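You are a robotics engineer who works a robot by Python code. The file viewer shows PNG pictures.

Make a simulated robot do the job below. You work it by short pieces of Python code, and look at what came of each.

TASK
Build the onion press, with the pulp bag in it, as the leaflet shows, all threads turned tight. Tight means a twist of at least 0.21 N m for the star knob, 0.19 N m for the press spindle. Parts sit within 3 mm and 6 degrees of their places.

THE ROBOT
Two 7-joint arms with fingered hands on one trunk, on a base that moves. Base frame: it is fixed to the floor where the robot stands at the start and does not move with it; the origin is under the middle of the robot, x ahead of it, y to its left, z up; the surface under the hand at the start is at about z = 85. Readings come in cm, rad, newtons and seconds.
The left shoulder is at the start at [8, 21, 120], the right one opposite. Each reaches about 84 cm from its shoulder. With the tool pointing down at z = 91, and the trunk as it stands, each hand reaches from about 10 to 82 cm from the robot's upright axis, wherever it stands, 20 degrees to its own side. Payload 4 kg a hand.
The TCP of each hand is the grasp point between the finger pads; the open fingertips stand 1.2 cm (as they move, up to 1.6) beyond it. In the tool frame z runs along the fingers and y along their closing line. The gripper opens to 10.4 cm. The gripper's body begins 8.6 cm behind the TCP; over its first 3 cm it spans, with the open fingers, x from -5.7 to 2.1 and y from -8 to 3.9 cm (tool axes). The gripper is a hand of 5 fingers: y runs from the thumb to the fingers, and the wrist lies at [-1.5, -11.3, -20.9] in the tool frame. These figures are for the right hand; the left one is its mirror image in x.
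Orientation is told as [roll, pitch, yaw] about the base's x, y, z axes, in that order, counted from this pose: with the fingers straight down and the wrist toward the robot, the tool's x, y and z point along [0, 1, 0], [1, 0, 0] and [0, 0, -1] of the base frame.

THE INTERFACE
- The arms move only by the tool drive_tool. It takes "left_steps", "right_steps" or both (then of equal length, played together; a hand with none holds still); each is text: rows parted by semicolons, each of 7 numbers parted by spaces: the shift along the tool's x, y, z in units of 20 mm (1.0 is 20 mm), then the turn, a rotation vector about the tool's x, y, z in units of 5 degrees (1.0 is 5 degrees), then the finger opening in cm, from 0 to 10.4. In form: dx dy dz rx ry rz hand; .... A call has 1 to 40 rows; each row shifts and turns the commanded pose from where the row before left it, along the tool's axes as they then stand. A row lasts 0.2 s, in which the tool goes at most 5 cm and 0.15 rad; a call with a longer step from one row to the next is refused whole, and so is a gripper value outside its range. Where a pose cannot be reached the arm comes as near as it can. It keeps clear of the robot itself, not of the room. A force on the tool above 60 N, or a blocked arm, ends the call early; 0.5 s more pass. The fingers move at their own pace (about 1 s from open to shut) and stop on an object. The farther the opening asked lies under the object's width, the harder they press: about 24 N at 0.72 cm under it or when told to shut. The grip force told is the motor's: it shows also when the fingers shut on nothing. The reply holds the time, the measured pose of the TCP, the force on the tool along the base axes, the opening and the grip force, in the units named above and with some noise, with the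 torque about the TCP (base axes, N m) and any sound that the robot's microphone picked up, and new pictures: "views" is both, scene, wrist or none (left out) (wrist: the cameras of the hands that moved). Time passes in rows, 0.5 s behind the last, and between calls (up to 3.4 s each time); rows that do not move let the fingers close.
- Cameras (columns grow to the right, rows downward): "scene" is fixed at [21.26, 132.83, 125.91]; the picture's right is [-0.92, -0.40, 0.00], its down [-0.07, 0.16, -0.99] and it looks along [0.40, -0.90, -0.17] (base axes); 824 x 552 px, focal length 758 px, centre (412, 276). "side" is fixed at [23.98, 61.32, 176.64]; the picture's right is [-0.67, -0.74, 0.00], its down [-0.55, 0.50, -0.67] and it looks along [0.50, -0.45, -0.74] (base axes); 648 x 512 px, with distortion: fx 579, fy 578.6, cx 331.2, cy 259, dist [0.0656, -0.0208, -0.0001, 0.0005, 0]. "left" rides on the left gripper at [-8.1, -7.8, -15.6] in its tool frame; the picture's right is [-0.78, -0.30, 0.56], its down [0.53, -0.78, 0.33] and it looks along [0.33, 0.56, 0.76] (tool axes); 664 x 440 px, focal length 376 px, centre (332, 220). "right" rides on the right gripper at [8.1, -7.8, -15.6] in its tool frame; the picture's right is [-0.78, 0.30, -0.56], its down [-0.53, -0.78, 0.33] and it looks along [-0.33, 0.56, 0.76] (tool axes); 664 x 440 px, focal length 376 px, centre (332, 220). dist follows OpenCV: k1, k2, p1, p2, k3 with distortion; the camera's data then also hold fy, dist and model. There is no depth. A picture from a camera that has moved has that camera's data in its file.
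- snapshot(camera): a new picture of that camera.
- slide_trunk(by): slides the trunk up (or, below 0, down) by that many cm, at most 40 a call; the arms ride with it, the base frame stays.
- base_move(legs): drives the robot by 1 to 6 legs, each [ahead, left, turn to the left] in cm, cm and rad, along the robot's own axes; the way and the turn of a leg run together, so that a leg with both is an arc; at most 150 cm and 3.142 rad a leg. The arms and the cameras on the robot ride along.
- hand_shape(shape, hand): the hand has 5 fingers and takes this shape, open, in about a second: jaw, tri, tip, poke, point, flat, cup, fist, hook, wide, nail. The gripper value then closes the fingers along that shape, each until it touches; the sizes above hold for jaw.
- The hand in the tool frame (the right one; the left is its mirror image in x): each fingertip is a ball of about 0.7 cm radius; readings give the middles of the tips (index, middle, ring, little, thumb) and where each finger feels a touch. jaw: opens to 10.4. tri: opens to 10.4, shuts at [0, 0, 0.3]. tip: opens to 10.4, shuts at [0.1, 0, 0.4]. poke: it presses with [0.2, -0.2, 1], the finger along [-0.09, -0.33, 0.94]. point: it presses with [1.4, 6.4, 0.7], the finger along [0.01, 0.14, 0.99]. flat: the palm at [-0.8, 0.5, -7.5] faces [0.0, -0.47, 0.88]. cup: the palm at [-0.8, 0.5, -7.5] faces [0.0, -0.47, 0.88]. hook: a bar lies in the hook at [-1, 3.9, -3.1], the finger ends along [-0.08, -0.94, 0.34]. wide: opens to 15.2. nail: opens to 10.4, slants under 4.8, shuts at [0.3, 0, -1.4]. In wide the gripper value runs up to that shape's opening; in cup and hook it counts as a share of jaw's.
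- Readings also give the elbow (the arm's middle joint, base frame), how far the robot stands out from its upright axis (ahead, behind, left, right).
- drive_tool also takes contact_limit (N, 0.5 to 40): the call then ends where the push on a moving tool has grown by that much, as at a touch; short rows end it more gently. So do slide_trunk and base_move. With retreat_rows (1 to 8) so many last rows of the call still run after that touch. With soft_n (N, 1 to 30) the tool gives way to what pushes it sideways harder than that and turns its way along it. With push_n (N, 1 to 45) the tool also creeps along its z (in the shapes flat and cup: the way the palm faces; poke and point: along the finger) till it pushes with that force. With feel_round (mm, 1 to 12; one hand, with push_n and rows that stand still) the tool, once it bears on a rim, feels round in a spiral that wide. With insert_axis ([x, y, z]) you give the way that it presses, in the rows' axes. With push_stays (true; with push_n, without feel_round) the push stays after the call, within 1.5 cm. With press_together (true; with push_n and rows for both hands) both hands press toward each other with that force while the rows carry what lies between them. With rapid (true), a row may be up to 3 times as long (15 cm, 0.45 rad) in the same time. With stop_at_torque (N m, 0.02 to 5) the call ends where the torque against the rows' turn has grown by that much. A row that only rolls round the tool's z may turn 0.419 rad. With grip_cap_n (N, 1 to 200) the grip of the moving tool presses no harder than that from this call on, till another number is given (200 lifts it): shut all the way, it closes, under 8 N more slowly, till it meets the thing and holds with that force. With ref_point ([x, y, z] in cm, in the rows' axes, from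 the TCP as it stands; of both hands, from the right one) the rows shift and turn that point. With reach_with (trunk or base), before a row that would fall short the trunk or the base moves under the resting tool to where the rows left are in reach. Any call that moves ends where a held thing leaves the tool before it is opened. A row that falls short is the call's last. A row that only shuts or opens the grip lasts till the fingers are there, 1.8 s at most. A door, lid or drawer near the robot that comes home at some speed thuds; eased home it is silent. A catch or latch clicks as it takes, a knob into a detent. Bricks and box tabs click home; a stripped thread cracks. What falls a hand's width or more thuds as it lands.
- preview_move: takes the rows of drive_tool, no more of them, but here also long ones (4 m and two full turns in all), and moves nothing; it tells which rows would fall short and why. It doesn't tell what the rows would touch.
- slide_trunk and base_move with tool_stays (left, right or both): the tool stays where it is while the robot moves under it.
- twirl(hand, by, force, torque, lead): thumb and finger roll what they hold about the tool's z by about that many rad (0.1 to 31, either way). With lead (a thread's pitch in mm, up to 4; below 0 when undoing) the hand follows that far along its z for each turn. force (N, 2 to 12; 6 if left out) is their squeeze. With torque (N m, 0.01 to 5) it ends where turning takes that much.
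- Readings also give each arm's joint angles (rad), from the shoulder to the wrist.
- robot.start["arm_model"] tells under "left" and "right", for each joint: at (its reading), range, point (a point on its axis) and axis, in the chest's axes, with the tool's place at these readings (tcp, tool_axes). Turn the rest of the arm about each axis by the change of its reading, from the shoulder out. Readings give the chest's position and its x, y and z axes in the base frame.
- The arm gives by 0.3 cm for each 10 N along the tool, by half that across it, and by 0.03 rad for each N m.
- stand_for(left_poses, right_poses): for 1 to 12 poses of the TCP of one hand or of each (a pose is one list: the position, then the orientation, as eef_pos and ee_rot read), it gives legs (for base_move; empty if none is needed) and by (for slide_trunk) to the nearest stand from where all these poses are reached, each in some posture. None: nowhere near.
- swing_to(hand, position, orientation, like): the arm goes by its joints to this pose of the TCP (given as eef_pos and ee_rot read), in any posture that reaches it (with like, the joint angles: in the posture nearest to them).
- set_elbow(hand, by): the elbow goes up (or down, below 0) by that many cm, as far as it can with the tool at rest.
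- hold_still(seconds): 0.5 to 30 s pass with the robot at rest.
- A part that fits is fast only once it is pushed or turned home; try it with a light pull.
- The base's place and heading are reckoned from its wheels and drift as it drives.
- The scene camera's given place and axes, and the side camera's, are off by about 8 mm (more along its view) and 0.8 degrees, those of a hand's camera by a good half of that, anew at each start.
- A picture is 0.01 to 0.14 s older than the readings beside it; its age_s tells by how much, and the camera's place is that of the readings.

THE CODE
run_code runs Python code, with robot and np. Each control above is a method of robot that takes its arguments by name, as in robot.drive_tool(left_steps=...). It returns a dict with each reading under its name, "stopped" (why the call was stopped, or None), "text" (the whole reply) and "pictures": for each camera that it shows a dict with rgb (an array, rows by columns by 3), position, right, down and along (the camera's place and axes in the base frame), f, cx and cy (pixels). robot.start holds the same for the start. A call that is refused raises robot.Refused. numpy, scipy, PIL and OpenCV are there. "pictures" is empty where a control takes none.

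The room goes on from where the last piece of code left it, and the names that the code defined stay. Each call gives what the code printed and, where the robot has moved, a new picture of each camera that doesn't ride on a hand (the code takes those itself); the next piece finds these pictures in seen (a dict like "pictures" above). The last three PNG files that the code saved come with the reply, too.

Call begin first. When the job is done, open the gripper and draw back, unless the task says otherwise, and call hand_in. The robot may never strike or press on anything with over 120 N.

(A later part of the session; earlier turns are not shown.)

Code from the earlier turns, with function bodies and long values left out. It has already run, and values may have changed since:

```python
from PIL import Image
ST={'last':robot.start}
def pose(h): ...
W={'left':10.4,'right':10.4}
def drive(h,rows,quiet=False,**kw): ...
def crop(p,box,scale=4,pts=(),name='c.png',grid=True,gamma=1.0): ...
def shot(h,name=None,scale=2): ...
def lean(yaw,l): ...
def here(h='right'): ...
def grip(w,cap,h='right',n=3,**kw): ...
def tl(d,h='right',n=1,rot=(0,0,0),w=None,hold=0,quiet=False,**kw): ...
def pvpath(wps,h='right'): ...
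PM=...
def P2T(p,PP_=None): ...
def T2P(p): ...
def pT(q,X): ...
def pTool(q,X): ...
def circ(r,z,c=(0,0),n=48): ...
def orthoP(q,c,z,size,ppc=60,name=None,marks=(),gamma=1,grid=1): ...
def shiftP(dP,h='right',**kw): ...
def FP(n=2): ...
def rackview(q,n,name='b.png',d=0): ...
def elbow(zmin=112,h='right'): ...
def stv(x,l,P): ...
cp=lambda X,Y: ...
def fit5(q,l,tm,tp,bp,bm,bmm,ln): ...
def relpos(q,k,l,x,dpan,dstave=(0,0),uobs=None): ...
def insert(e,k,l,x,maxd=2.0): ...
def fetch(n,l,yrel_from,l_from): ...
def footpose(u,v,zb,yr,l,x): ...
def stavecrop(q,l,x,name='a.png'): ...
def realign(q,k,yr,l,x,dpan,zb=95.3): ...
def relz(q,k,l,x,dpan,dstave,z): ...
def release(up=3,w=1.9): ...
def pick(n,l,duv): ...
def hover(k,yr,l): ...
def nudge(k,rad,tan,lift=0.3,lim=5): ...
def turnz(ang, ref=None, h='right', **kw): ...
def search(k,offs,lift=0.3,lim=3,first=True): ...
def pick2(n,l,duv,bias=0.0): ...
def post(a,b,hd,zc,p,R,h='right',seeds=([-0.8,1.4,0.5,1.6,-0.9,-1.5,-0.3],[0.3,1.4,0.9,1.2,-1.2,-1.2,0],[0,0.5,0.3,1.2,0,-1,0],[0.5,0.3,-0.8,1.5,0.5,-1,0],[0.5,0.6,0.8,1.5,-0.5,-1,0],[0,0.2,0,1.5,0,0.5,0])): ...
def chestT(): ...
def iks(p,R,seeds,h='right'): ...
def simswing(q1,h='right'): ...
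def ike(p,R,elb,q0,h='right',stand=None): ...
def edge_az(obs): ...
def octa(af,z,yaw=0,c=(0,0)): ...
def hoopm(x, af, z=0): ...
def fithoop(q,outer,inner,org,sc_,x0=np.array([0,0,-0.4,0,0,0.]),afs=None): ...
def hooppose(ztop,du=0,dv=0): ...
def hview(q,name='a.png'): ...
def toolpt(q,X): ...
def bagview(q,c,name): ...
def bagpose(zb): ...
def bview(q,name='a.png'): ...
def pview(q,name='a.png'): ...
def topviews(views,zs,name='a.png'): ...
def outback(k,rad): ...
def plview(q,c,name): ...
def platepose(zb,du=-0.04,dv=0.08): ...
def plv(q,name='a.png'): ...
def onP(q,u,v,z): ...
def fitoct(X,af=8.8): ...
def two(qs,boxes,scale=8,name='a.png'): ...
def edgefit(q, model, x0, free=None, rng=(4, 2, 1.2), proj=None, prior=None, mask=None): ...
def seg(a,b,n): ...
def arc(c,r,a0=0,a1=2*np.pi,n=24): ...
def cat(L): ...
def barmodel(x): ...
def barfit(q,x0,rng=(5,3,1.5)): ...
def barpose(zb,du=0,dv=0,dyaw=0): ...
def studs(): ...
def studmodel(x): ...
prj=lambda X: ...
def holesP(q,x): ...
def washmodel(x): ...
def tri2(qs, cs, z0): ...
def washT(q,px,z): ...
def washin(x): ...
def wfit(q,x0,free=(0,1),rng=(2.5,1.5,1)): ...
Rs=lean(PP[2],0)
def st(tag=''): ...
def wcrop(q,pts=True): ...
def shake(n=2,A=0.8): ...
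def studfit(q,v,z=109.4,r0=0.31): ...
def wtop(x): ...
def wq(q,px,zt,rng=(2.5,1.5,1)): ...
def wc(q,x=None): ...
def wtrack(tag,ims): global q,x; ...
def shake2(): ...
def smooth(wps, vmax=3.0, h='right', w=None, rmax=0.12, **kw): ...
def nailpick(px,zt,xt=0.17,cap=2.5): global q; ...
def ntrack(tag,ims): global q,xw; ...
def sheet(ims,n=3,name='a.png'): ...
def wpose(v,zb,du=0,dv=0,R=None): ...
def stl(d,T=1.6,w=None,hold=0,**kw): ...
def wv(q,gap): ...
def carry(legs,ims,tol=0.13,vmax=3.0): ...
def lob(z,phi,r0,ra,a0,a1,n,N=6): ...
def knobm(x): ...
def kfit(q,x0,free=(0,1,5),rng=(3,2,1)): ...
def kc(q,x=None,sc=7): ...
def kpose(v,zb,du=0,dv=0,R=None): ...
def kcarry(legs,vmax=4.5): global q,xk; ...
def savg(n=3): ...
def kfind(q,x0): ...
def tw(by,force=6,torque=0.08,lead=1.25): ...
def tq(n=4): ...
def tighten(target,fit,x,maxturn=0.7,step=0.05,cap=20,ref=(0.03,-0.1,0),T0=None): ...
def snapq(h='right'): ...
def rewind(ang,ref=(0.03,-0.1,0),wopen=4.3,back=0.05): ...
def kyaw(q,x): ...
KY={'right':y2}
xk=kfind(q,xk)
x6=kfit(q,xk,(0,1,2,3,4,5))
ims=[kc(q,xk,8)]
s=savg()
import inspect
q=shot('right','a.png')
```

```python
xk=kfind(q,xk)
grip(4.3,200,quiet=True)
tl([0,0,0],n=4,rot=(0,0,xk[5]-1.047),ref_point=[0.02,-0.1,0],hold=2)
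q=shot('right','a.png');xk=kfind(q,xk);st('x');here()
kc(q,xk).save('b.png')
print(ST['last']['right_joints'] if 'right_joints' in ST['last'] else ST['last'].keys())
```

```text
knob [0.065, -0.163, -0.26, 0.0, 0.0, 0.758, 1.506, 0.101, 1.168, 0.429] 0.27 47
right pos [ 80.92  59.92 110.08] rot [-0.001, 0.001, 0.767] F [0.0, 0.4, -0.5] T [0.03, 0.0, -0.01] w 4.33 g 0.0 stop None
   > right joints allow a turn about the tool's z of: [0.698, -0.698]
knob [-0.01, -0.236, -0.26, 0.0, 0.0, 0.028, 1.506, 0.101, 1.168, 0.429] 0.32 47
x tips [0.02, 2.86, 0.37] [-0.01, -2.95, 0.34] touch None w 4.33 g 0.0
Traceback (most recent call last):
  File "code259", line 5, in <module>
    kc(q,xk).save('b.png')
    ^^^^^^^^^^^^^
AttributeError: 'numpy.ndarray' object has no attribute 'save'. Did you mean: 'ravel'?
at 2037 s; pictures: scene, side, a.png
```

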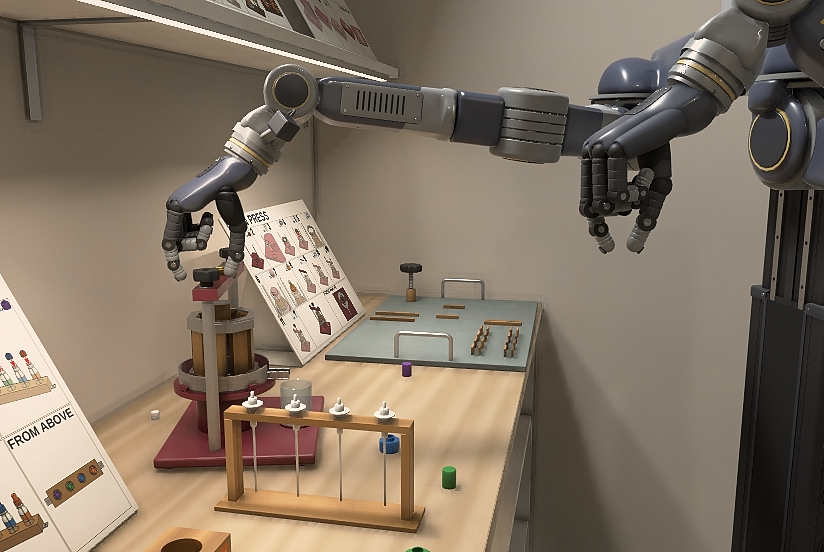

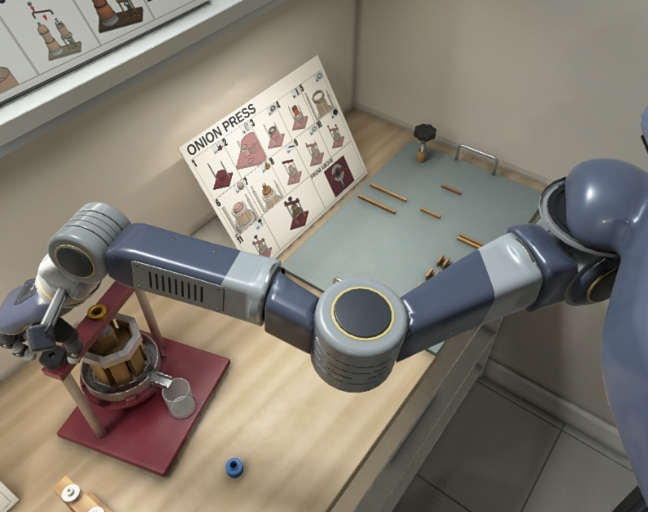

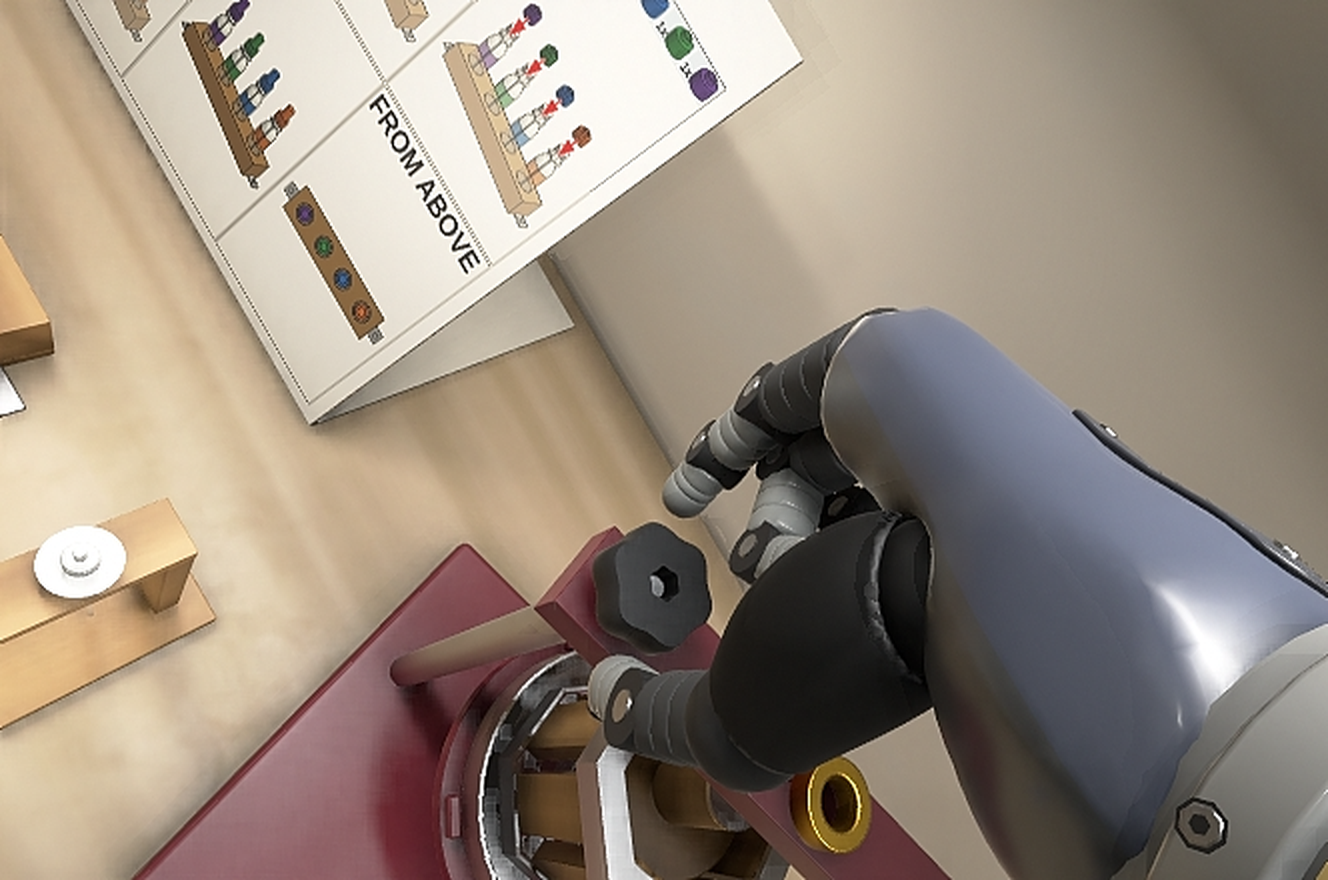

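```python
tl([-0.03,-0.11,0],n=1,rot=(0,0,0.02),hold=2,quiet=True)
q=shot('right');xk=kfit(q,xk)
T0,F0=tq(6);print(T0,F0)
xk,q,log=tighten(0.29,kfit,xk,maxturn=0.6,step=0.075,T0=T0)
shot('right','a.png');print(ST['last']['text'])
```

```text
knob [0.018, -0.129, -0.26, 0.0, 0.0, 0.043, 1.506, 0.101, 1.168, 0.429] 0.26 47
[ 0.01 -0.01  0.01] [-0.05 -0.21  0.02]
knob [-0.022, -0.092, -0.26, 0.0, 0.0, -0.051, 1.506, 0.101, 1.168, 0.429] 0.28 47
grip tips [0.06, 1.82, 0.42] [-0.01, -1.92, 0.33] touch ([0.07, 1.45, 0.38], [0.02, -1.38, 0.27]) w 2.25 g 19.9
T [0.01, 0.025, -0.147] F [ 2.25  1.5  -1.98]
hand 0.07 knob 0.110 twist 0.173 F [ 2.6  1.3 -2.4] xy [ 0.1  -0.09] g 20.1 []
hand 0.15 knob 0.181 twist 0.159 F [ 2.2  0.4 -2.1] xy [ 0.1 -0.1] g 19.7 []
hand 0.22 knob 0.245 twist 0.207 F [ 3.1  0.8 -2.4] xy [ 0.11 -0.08] g 19.7 []
hand 0.30 knob 0.324 twist 0.192 F [ 2.3 -0.1 -2.1] xy [ 0.13 -0.09] g 20.7 []
hand 0.38 knob 0.388 twist 0.193 F [ 3.2 -0.1 -1.9] xy [ 0.12 -0.1 ] g 20.6 []
hand 0.45 knob 0.429 twist 0.223 F [ 2.9 -0.4 -1.8] xy [ 0.11 -0.12] g 20.1 []
hand 0.53 knob 0.501 twist 0.246 F [ 3.2 -1.1 -1.8] xy [ 0.12 -0.12] g 20.2 []
hand 0.60 knob 0.553 twist 0.263 F [ 3.  -1.  -2.4] xy [ 0.13 -0.14] g 19.8 []
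time_s: 2063.9
left_eef_pos: [31.63, 61.57, 116.61]
left_ee_rot: [0.001, 0.0, 0.411]
left_contact_force: [0.2, -0.1, 0.0]
left_mean force: [-0.13, -0.13, 0.2]
left_torque: [-0.01, 0.0, -0.01]
left_width: 0.99
left_grip_force: 0.1
left_shape: tip
left_fingertips: [[-0.08, 1.22, 0.43], [0.9, -0.28, -4.74], [2.53, -0.7, -5.43], [3.59, -0.9, -6.15], [0.0, -1.3, 0.32]]
left_joint angles: [1.587, 1.398, -0.817, 2.307, 1.646, -1.67, 0.461]
left_elbow: [-3.03, 64.24, 119.83]
right_eef_pos: [80.98, 59.73, 109.96]
right_ee_rot: [0.001, 0.0, 0.165]
right_contact_force: [-0.9, 2.4, 2.0]
right_mean force: [-1.57, 2.63, 1.79]
right_torque: [0.03, 0.01, 0.23]
right_width: 2.24
right_grip_force: 20.4
right_shape: tip
right_fingertips: [[0.07, 1.75, 0.47], [-0.91, -0.29, -5.8], [-2.54, -0.46, -6.48], [-3.6, -0.47, -6.93], [0.16, -1.94, 0.22]]
right_touch: [[0.03, 1.41, 0.44], -, -, -, [0.11, -1.39, 0.29]]
right_joint angles: [-0.609, 1.576, 1.215, 0.433, -1.644, -1.206, 0.693]
right_elbow: [48.48, 35.77, 125.72]
trunk travel left (down, up): [-63.9, 20.1]
robot x, y, heading: [21.17, 19.42, 0.612]
stands out: [76.6, 27.0, 57.4, 29.7]
chest position: [21.06, 19.99, 126.37]
chest axes: [[0.8191, 0.5736, -0.0022], [-0.5736, 0.8191, -0.0022], [0.0005, 0.0031, 1.0]]
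at 2064 s; pictures: scene, side, a.png
```

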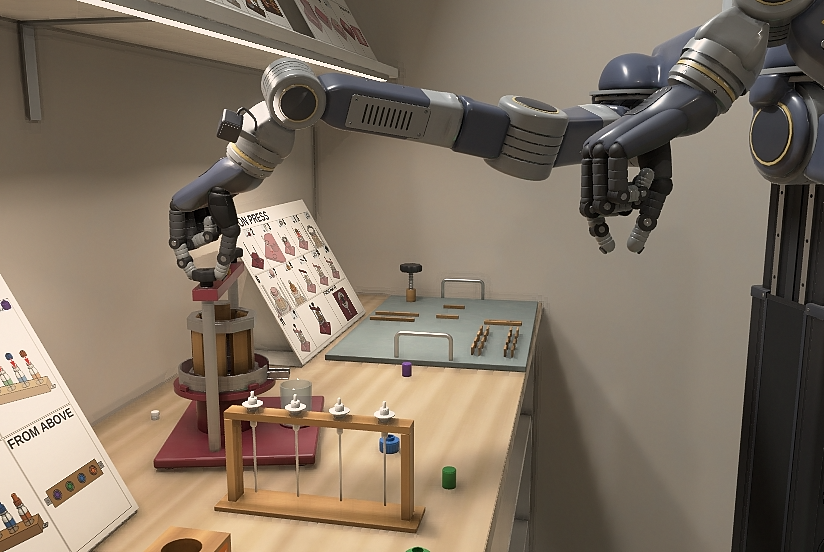

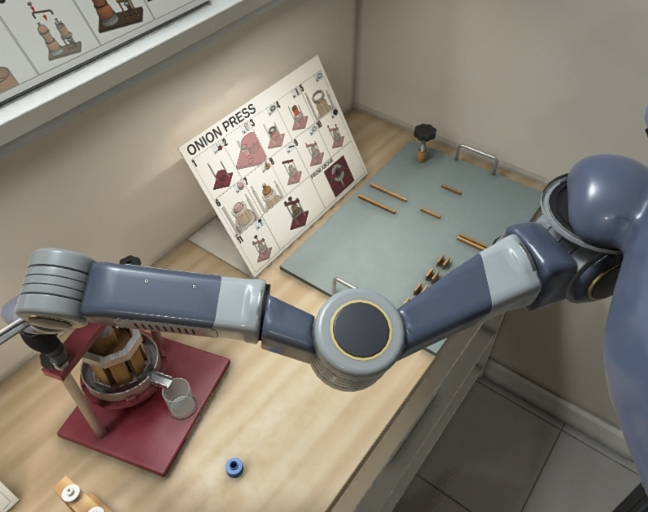

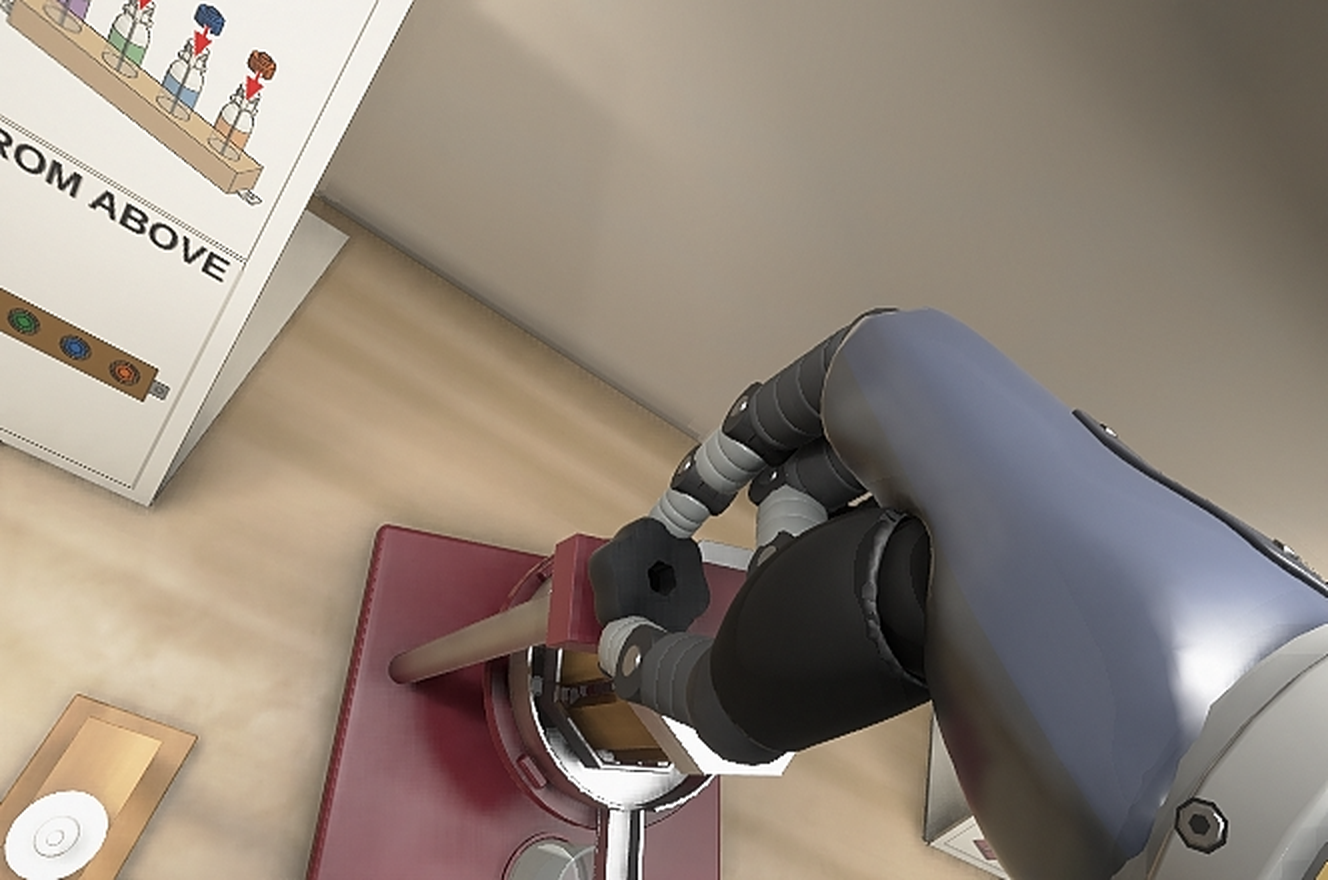

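```python
r=robot.preview_move(right_steps='0 0 0 0 0 0.86 0;0 0 0 0 0 0.86 0;0 0 0 0 0 0.86 0')
print(r['text'] if isinstance(r,dict) else r)
T,F=tq(6);print(T-T0,F)
```

```text
every row is in reach
right fingertips at the last pose, as now bent (base frame): [[82.7, 59.7, 109.6], [80.5, 58.8, 115.8], [80.3, 57.2, 116.5], [80.1, 56.0, 116.9], [79.0, 59.9, 109.7]]
[-0.    0.03 -0.23] [ 2.6  -0.92 -2.11]
at 2067 s; pictures: scene, side
```

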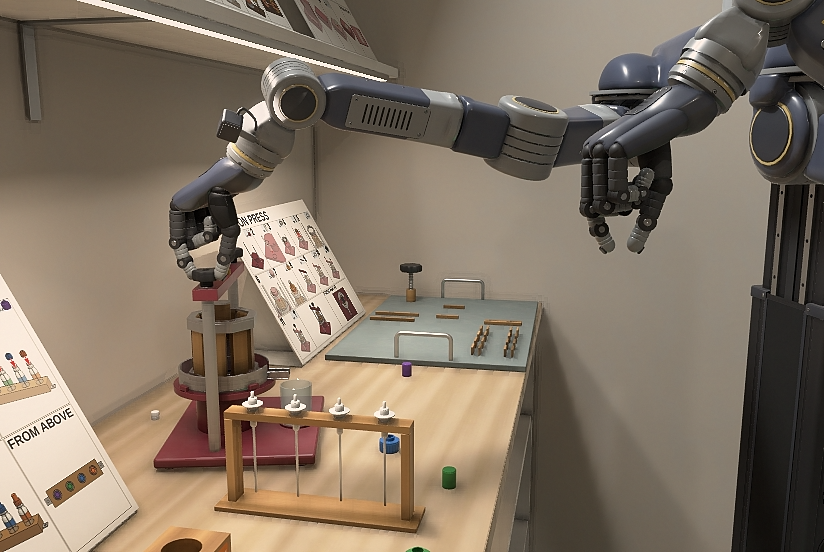

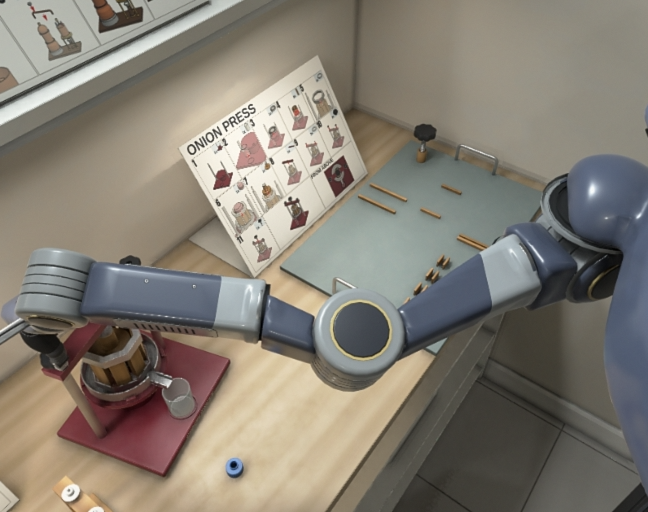

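```python
ph0=xk[5]
for i in range(3):
    r=tl([0,0,0],n=2,rot=(0,0,0.075),ref_point=[0.1,-0.1,0],quiet=True)
    heard=[l for l in r['text'].split('\n') if 'heard' in l]
    T,F=tq(4);q=snapq();xk,e,n,_=edgefit(q,knobm,xk,free=[0,1,5],rng=(3,2,1))
    tz=-(T[2]-T0[2]-(0.1*F[1]+0.1*F[0])/100)
    print(i,'knob',round(0.075*(i+1)+xk[5]-ph0,3),'twist',round(tz,3),F.round(1),xk[:2].round(2),heard,r['stopped'])
    if tz>0.295 or heard or r['stopped']: break
st('x');shot('right','a.png');here()
```

```text
0 knob 0.075 twist 0.273 [ 2.9  0.2 -2.3] [ 0.15 -0.14] [] None
1 knob 0.15 twist 0.275 [ 3.  -0.4 -1.8] [ 0.15 -0.13] [] None
2 knob 0.22 twist 0.288 [ 1.9 -1.3 -1.8] [ 0.12 -0.12] [] None
x tips [0.07, 1.75, 0.47] [0.16, -1.94, 0.22] touch ([0.1, 1.43, 0.43], [0.06, -1.38, 0.29]) w 2.23 g 19.7
at 2076 s; pictures: scene, side, a.png
```

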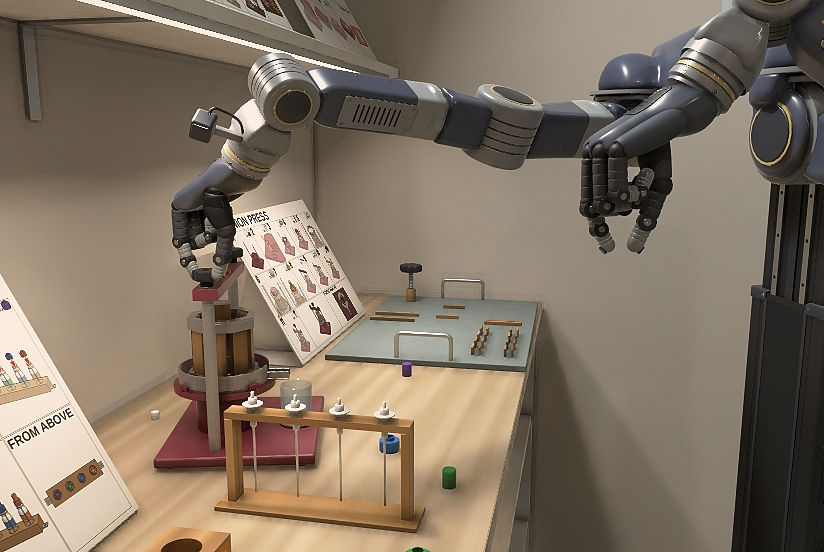

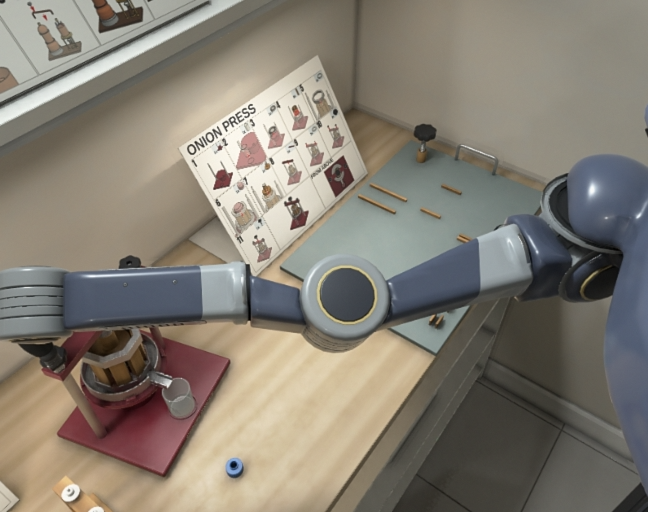

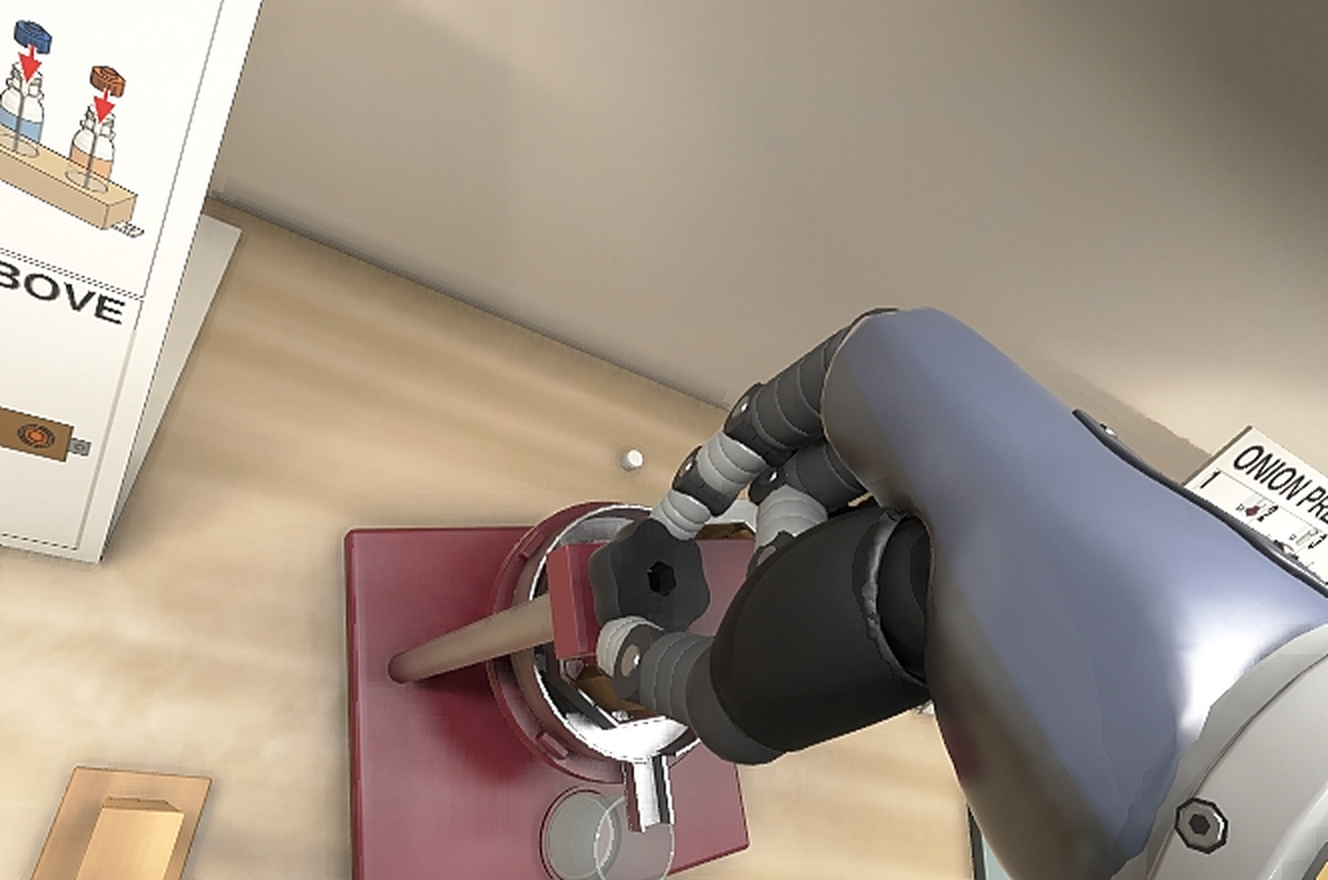

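```python
grip(0,12,n=2,quiet=True)
tl([0,0,0],n=1,rot=(0,0,-0.05),ref_point=[0.1,-0.1,0],quiet=True)
grip(0,5,n=2,quiet=True)
drive('right',[[0,0,0,0,0,0,w] for w in (3.1,3.7,4.3,4.3,4.3)],quiet=True)
q=shot('right');xk=kfit(q,xk);KY['left']=kyaw(q,xk);print(KY);st('open')
tl([0,0,0],n=5,rot=(0,0,-0.45),ref_point=[0.03,-0.1,0],hold=2,quiet=True)
q=shot('right');xk=kfind(q,xk);print(kyaw(q,xk),(kyaw(q,xk)-KY['left'])%1.0472)
stl([0,0,-2.4],1.2,hold=1);here();print(pose('right')[0],T2P(pose('right')[0]) )
shot('right','a.png')
```

```text
knob [0.184, -0.084, -0.26, 0.0, 0.0, -0.073, 1.506, 0.101, 1.168, 0.429] 0.38 49
{'right': np.float64(1.312666723498209), 'left': np.float64(1.4103268420322126)}
open tips [-0.01, 2.8, 0.41] [0.0, -2.95, 0.27] touch None w 4.12 g 0.0
knob [0.168, -0.023, -0.26, 0.0, 0.0, 0.384, 1.506, 0.101, 1.168, 0.429] 0.29 50
1.401672848022128 1.0385460059899154
[ 80.86  59.72 112.41] [ -5.23  28.77 112.36]
at 2085 s; pictures: scene, side, a.png
```

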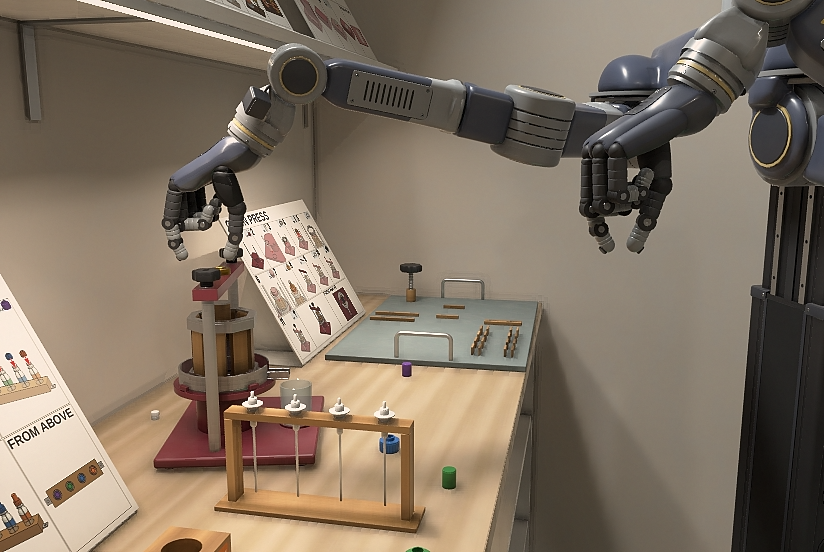

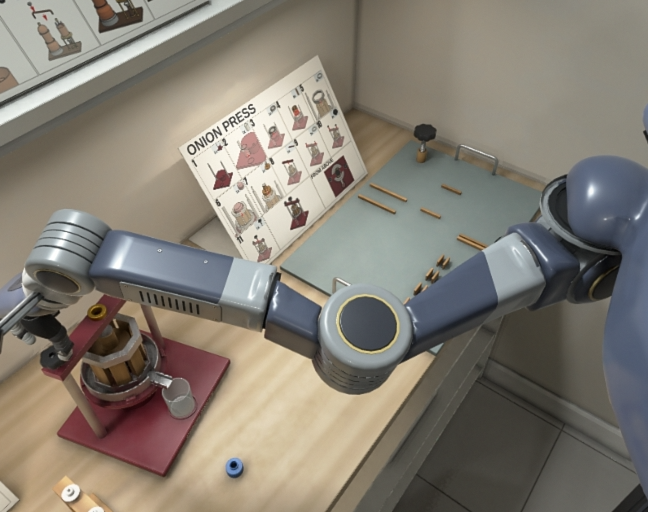

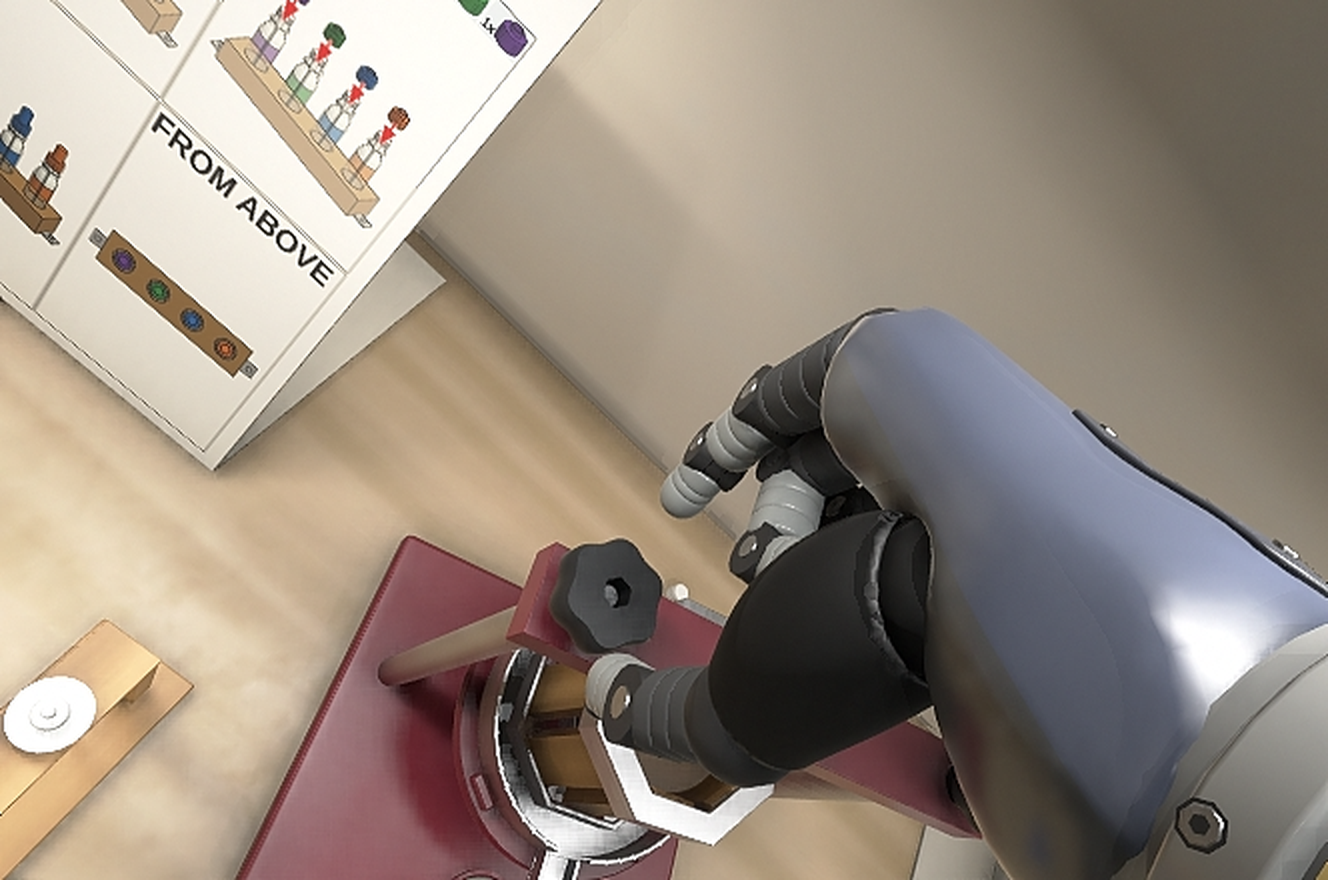

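```python
print(T2P(here()[0]))
r=smooth([(P2T([-5,2,112.6]),Rs)],vmax=5,rmax=0.2);qb=shot('right','b.png')
r=smooth([(P2T([1,-3,113.0]),Rs)],vmax=5,rmax=0.2);qa=shot('right','c.png')
print(T2P(here()[0]))
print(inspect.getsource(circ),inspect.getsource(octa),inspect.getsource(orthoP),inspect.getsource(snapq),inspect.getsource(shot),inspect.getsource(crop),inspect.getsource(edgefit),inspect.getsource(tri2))
print(PM.keys())
```

```text
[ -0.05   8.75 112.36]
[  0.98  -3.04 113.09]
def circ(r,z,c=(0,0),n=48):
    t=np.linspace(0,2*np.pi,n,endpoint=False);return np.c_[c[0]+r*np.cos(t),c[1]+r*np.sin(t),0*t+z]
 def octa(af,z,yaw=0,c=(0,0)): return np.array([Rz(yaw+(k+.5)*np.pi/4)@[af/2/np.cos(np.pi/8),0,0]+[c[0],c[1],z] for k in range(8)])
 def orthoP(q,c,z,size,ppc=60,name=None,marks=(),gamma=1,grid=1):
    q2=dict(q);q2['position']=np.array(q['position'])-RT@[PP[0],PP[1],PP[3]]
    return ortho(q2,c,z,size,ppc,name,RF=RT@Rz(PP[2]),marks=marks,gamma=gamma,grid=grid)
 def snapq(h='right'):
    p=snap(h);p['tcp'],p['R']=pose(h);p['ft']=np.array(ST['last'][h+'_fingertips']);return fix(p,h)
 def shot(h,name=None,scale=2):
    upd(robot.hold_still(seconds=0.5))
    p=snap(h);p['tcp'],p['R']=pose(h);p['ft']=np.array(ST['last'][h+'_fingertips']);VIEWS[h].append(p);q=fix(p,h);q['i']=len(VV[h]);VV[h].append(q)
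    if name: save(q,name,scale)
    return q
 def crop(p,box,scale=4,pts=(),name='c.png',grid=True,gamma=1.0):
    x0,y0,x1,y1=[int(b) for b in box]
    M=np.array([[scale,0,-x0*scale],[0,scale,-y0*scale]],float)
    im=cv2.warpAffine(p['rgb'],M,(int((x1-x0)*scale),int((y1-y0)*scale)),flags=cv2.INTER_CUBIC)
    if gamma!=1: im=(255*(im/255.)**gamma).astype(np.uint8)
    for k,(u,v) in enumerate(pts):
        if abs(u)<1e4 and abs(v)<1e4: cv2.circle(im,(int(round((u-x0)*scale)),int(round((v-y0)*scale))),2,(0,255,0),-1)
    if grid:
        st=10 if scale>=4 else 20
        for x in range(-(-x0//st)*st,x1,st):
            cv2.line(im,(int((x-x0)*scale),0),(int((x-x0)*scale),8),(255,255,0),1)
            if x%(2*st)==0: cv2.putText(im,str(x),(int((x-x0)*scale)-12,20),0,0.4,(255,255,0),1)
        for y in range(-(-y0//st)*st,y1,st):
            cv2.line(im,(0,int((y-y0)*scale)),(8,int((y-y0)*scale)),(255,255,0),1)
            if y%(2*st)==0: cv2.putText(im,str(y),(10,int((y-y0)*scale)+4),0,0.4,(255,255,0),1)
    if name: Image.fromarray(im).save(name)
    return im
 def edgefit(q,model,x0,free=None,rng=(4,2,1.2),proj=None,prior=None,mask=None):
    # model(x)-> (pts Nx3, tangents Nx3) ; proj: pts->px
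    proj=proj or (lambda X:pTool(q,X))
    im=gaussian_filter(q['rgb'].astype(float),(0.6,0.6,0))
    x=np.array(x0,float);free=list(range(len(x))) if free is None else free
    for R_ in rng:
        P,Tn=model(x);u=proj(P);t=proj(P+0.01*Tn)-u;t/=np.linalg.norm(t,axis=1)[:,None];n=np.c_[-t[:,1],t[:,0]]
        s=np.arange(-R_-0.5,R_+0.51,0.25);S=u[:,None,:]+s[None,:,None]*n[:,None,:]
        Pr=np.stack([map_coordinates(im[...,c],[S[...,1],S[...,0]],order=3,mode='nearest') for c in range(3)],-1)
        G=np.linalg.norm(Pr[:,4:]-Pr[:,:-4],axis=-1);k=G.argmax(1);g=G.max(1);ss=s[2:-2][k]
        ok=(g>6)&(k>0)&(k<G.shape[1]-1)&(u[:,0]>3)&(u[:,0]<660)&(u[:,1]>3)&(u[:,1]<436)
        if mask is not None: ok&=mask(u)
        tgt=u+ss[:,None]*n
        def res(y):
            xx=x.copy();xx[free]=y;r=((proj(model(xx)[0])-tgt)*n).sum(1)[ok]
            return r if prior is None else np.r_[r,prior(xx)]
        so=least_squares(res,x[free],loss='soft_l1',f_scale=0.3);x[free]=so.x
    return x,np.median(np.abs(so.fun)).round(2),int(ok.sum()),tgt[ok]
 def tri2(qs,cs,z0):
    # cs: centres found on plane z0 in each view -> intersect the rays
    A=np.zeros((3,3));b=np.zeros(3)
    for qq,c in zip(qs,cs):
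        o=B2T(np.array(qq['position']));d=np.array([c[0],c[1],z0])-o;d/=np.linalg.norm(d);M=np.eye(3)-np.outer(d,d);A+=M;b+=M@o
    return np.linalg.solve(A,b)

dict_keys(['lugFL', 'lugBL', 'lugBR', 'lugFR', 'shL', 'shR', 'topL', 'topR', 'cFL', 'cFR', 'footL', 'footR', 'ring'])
at 2094 s; pictures: scene, side, b.png, c.png
```

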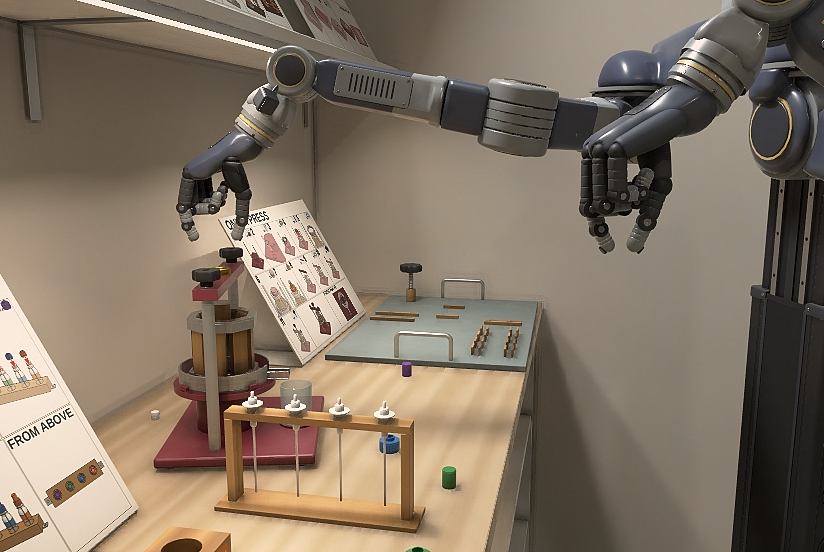

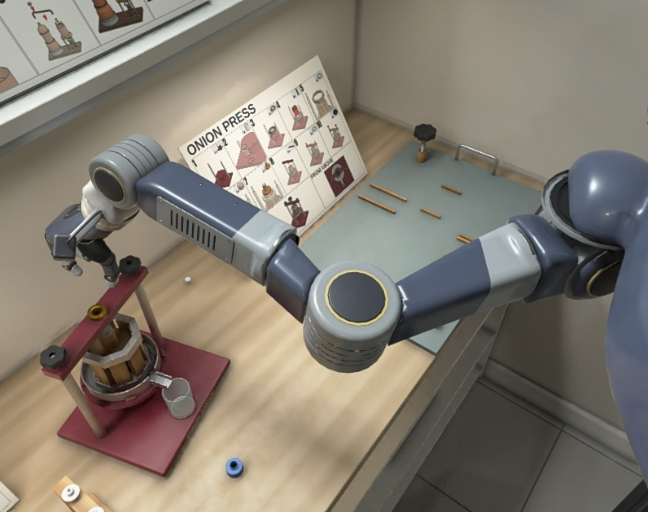

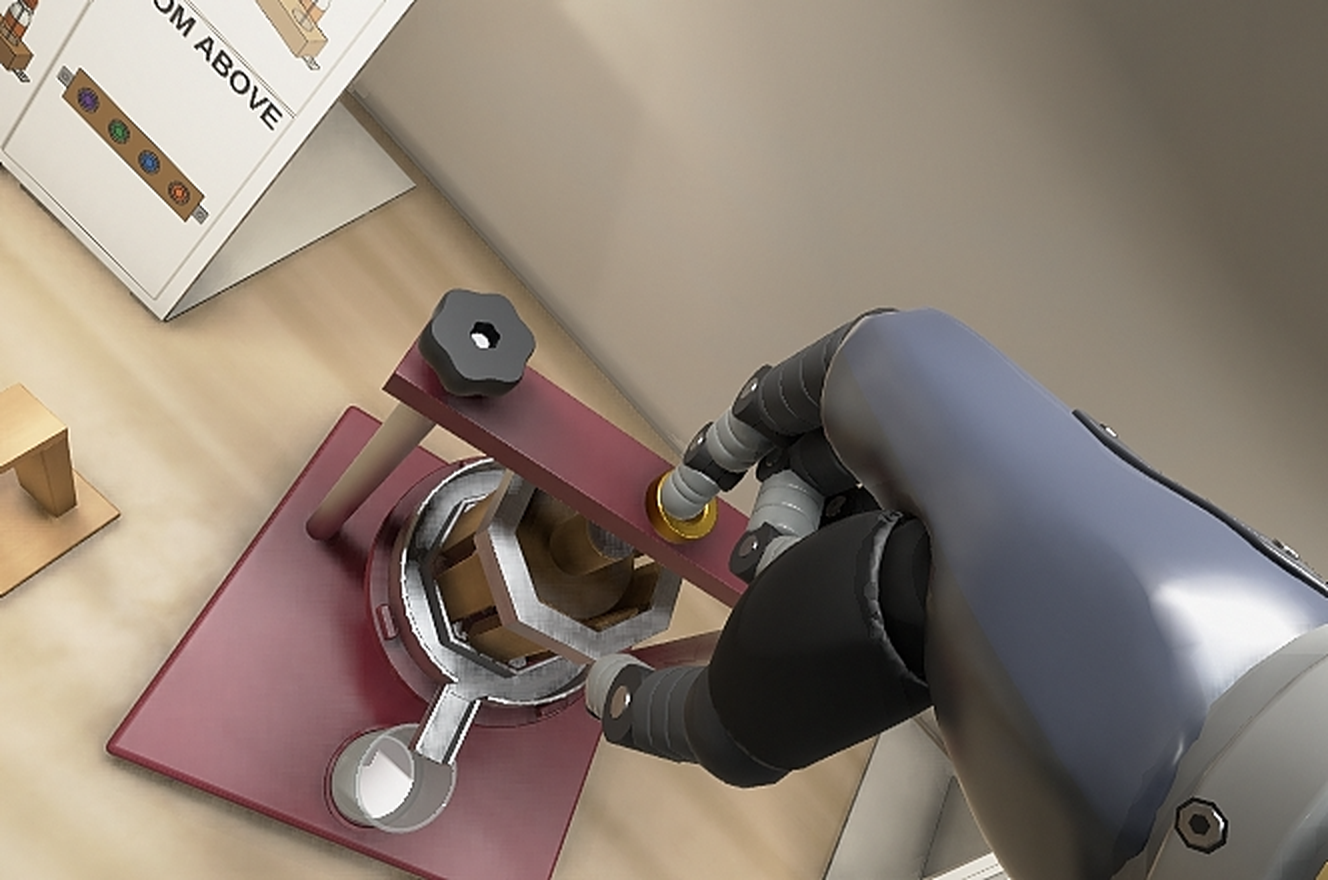

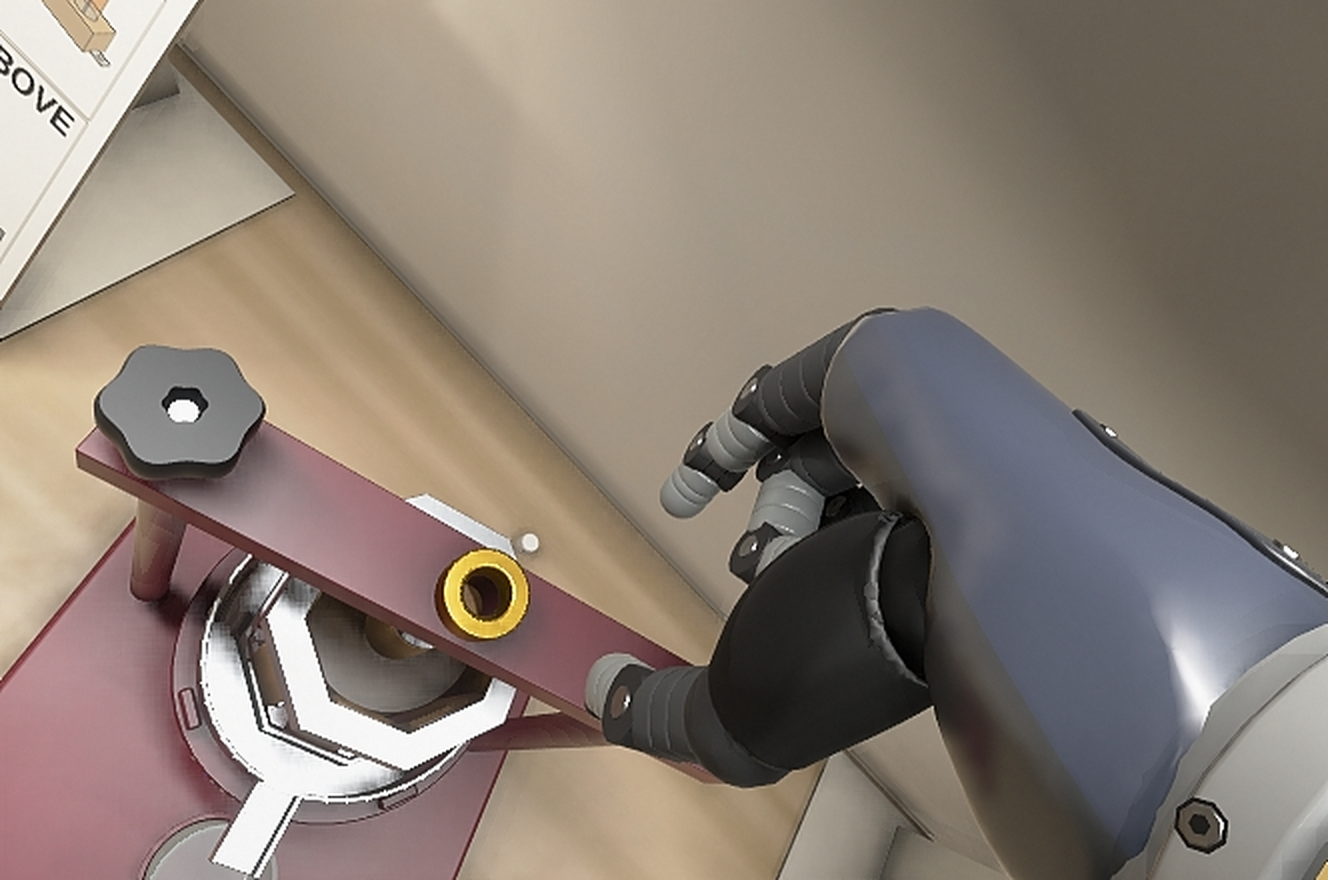

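```python
topviews((qa,qb),[(102.25,octa(8.8,102.25,0.03)),(104.2,circ(1.05,104.2,n=16)),(108.55,circ(1.27,108.55,n=16))],name='a.png')
def ringm(x): # P frame: nut top face
    P,Tn=cat([arc([x[0],x[1],x[2]],x[3],n=24),arc([x[0],x[1],x[2]],x[4],n=16)]);return P,Tn
xn,e,n,t=edgefit(qa,ringm,[0,0,108.55,1.27,0.65],free=[0,1,3,4],proj=lambda X:pT(qa,P2T(X)),rng=(4,2,1));print(xn,e,n)
```

```text
[ -0.06  -0.21 108.55   1.26   0.79] 0.14 38
at 2094 s; pictures: a.png
```

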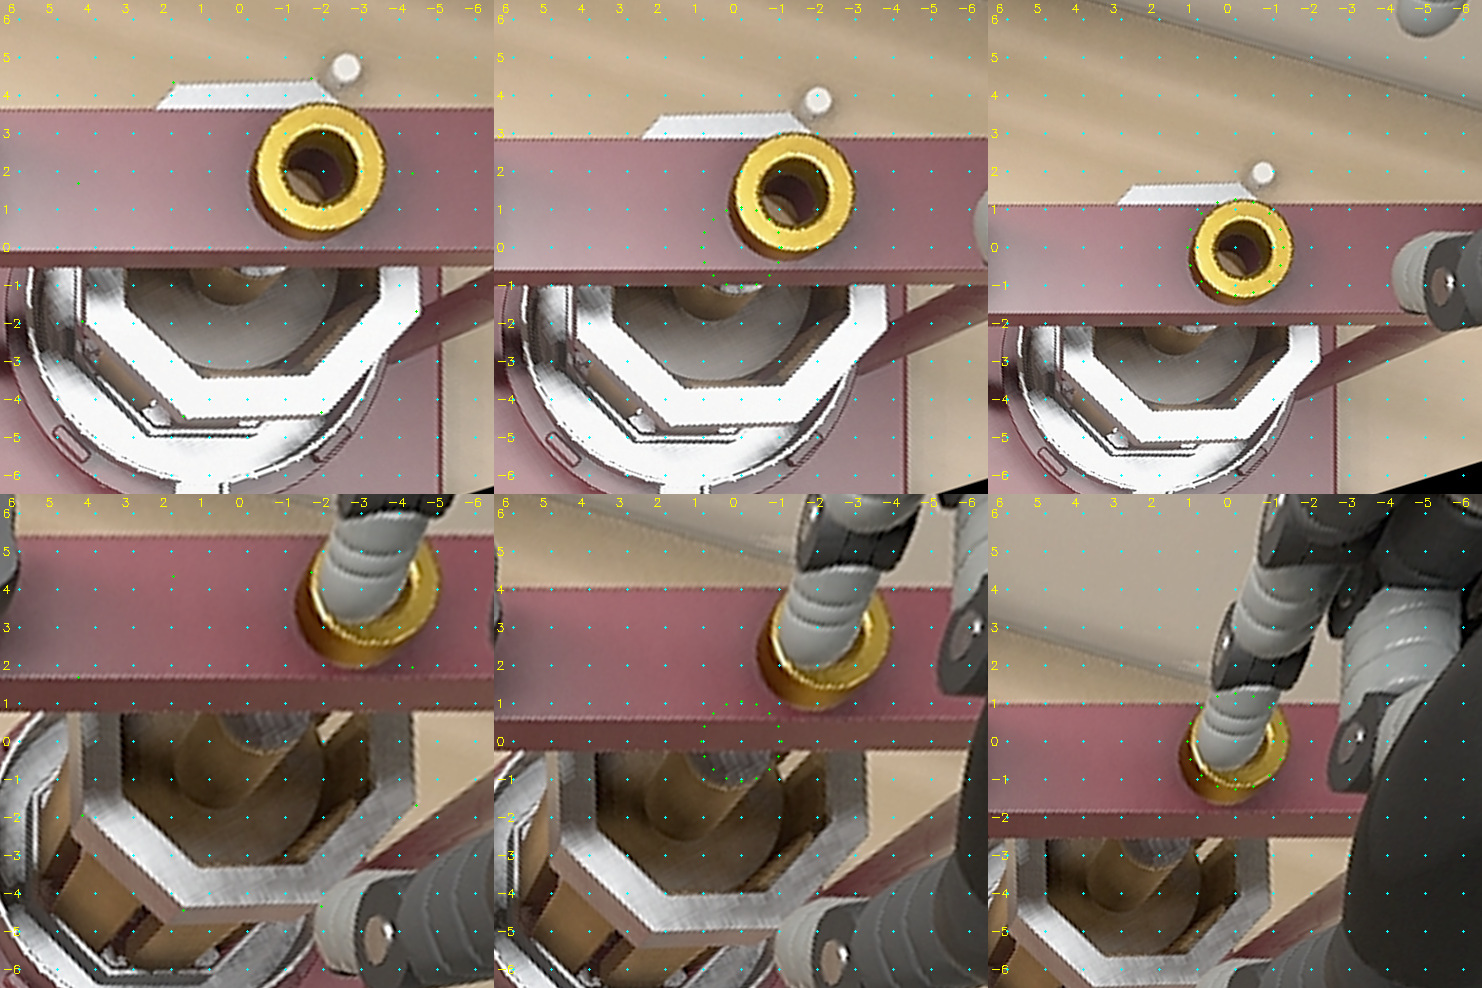

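```python
Rk=lean(0.785,0)
pk=P2T([0,-8.84-0.15,112.4]);print(pvpath([(pk,Rk),(pk-[0,0,2.3],Rk),(pk-[0,0,2.3],lean(0.55,0))],'right'))
r=smooth([(pk,Rk)],vmax=4,rmax=0.2);print(r['stopped'])
q=shot('right','a.png')
x0=xk.copy();x0[:3]=toolpt(q,P2T([0,-8.9,110.2])) if False else x0[:3]
p,R=here();x0[:3]=R.T@(P2T([0,-8.95,110.25])-p);print(x0)
xk=kfind(q,x0);print(kyaw(q,xk))
Image.fromarray(crop(q,(265,245,375,345),7,pTool(q,knobm(xk)[0]),name=None,gamma=0.6)).save('b.png')
```

```text
every row is in reach
True
None
[-0.12 -0.01  2.07  0.    0.    0.38  1.51  0.1   1.17  0.43]
knob [0.109, -0.062, 2.072, 0.0, 0.0, 1.047, 1.506, 0.101, 1.168, 0.429] 0.33 49
1.301095764900851
at 2099 s; pictures: scene, side, a.png, b.png
```

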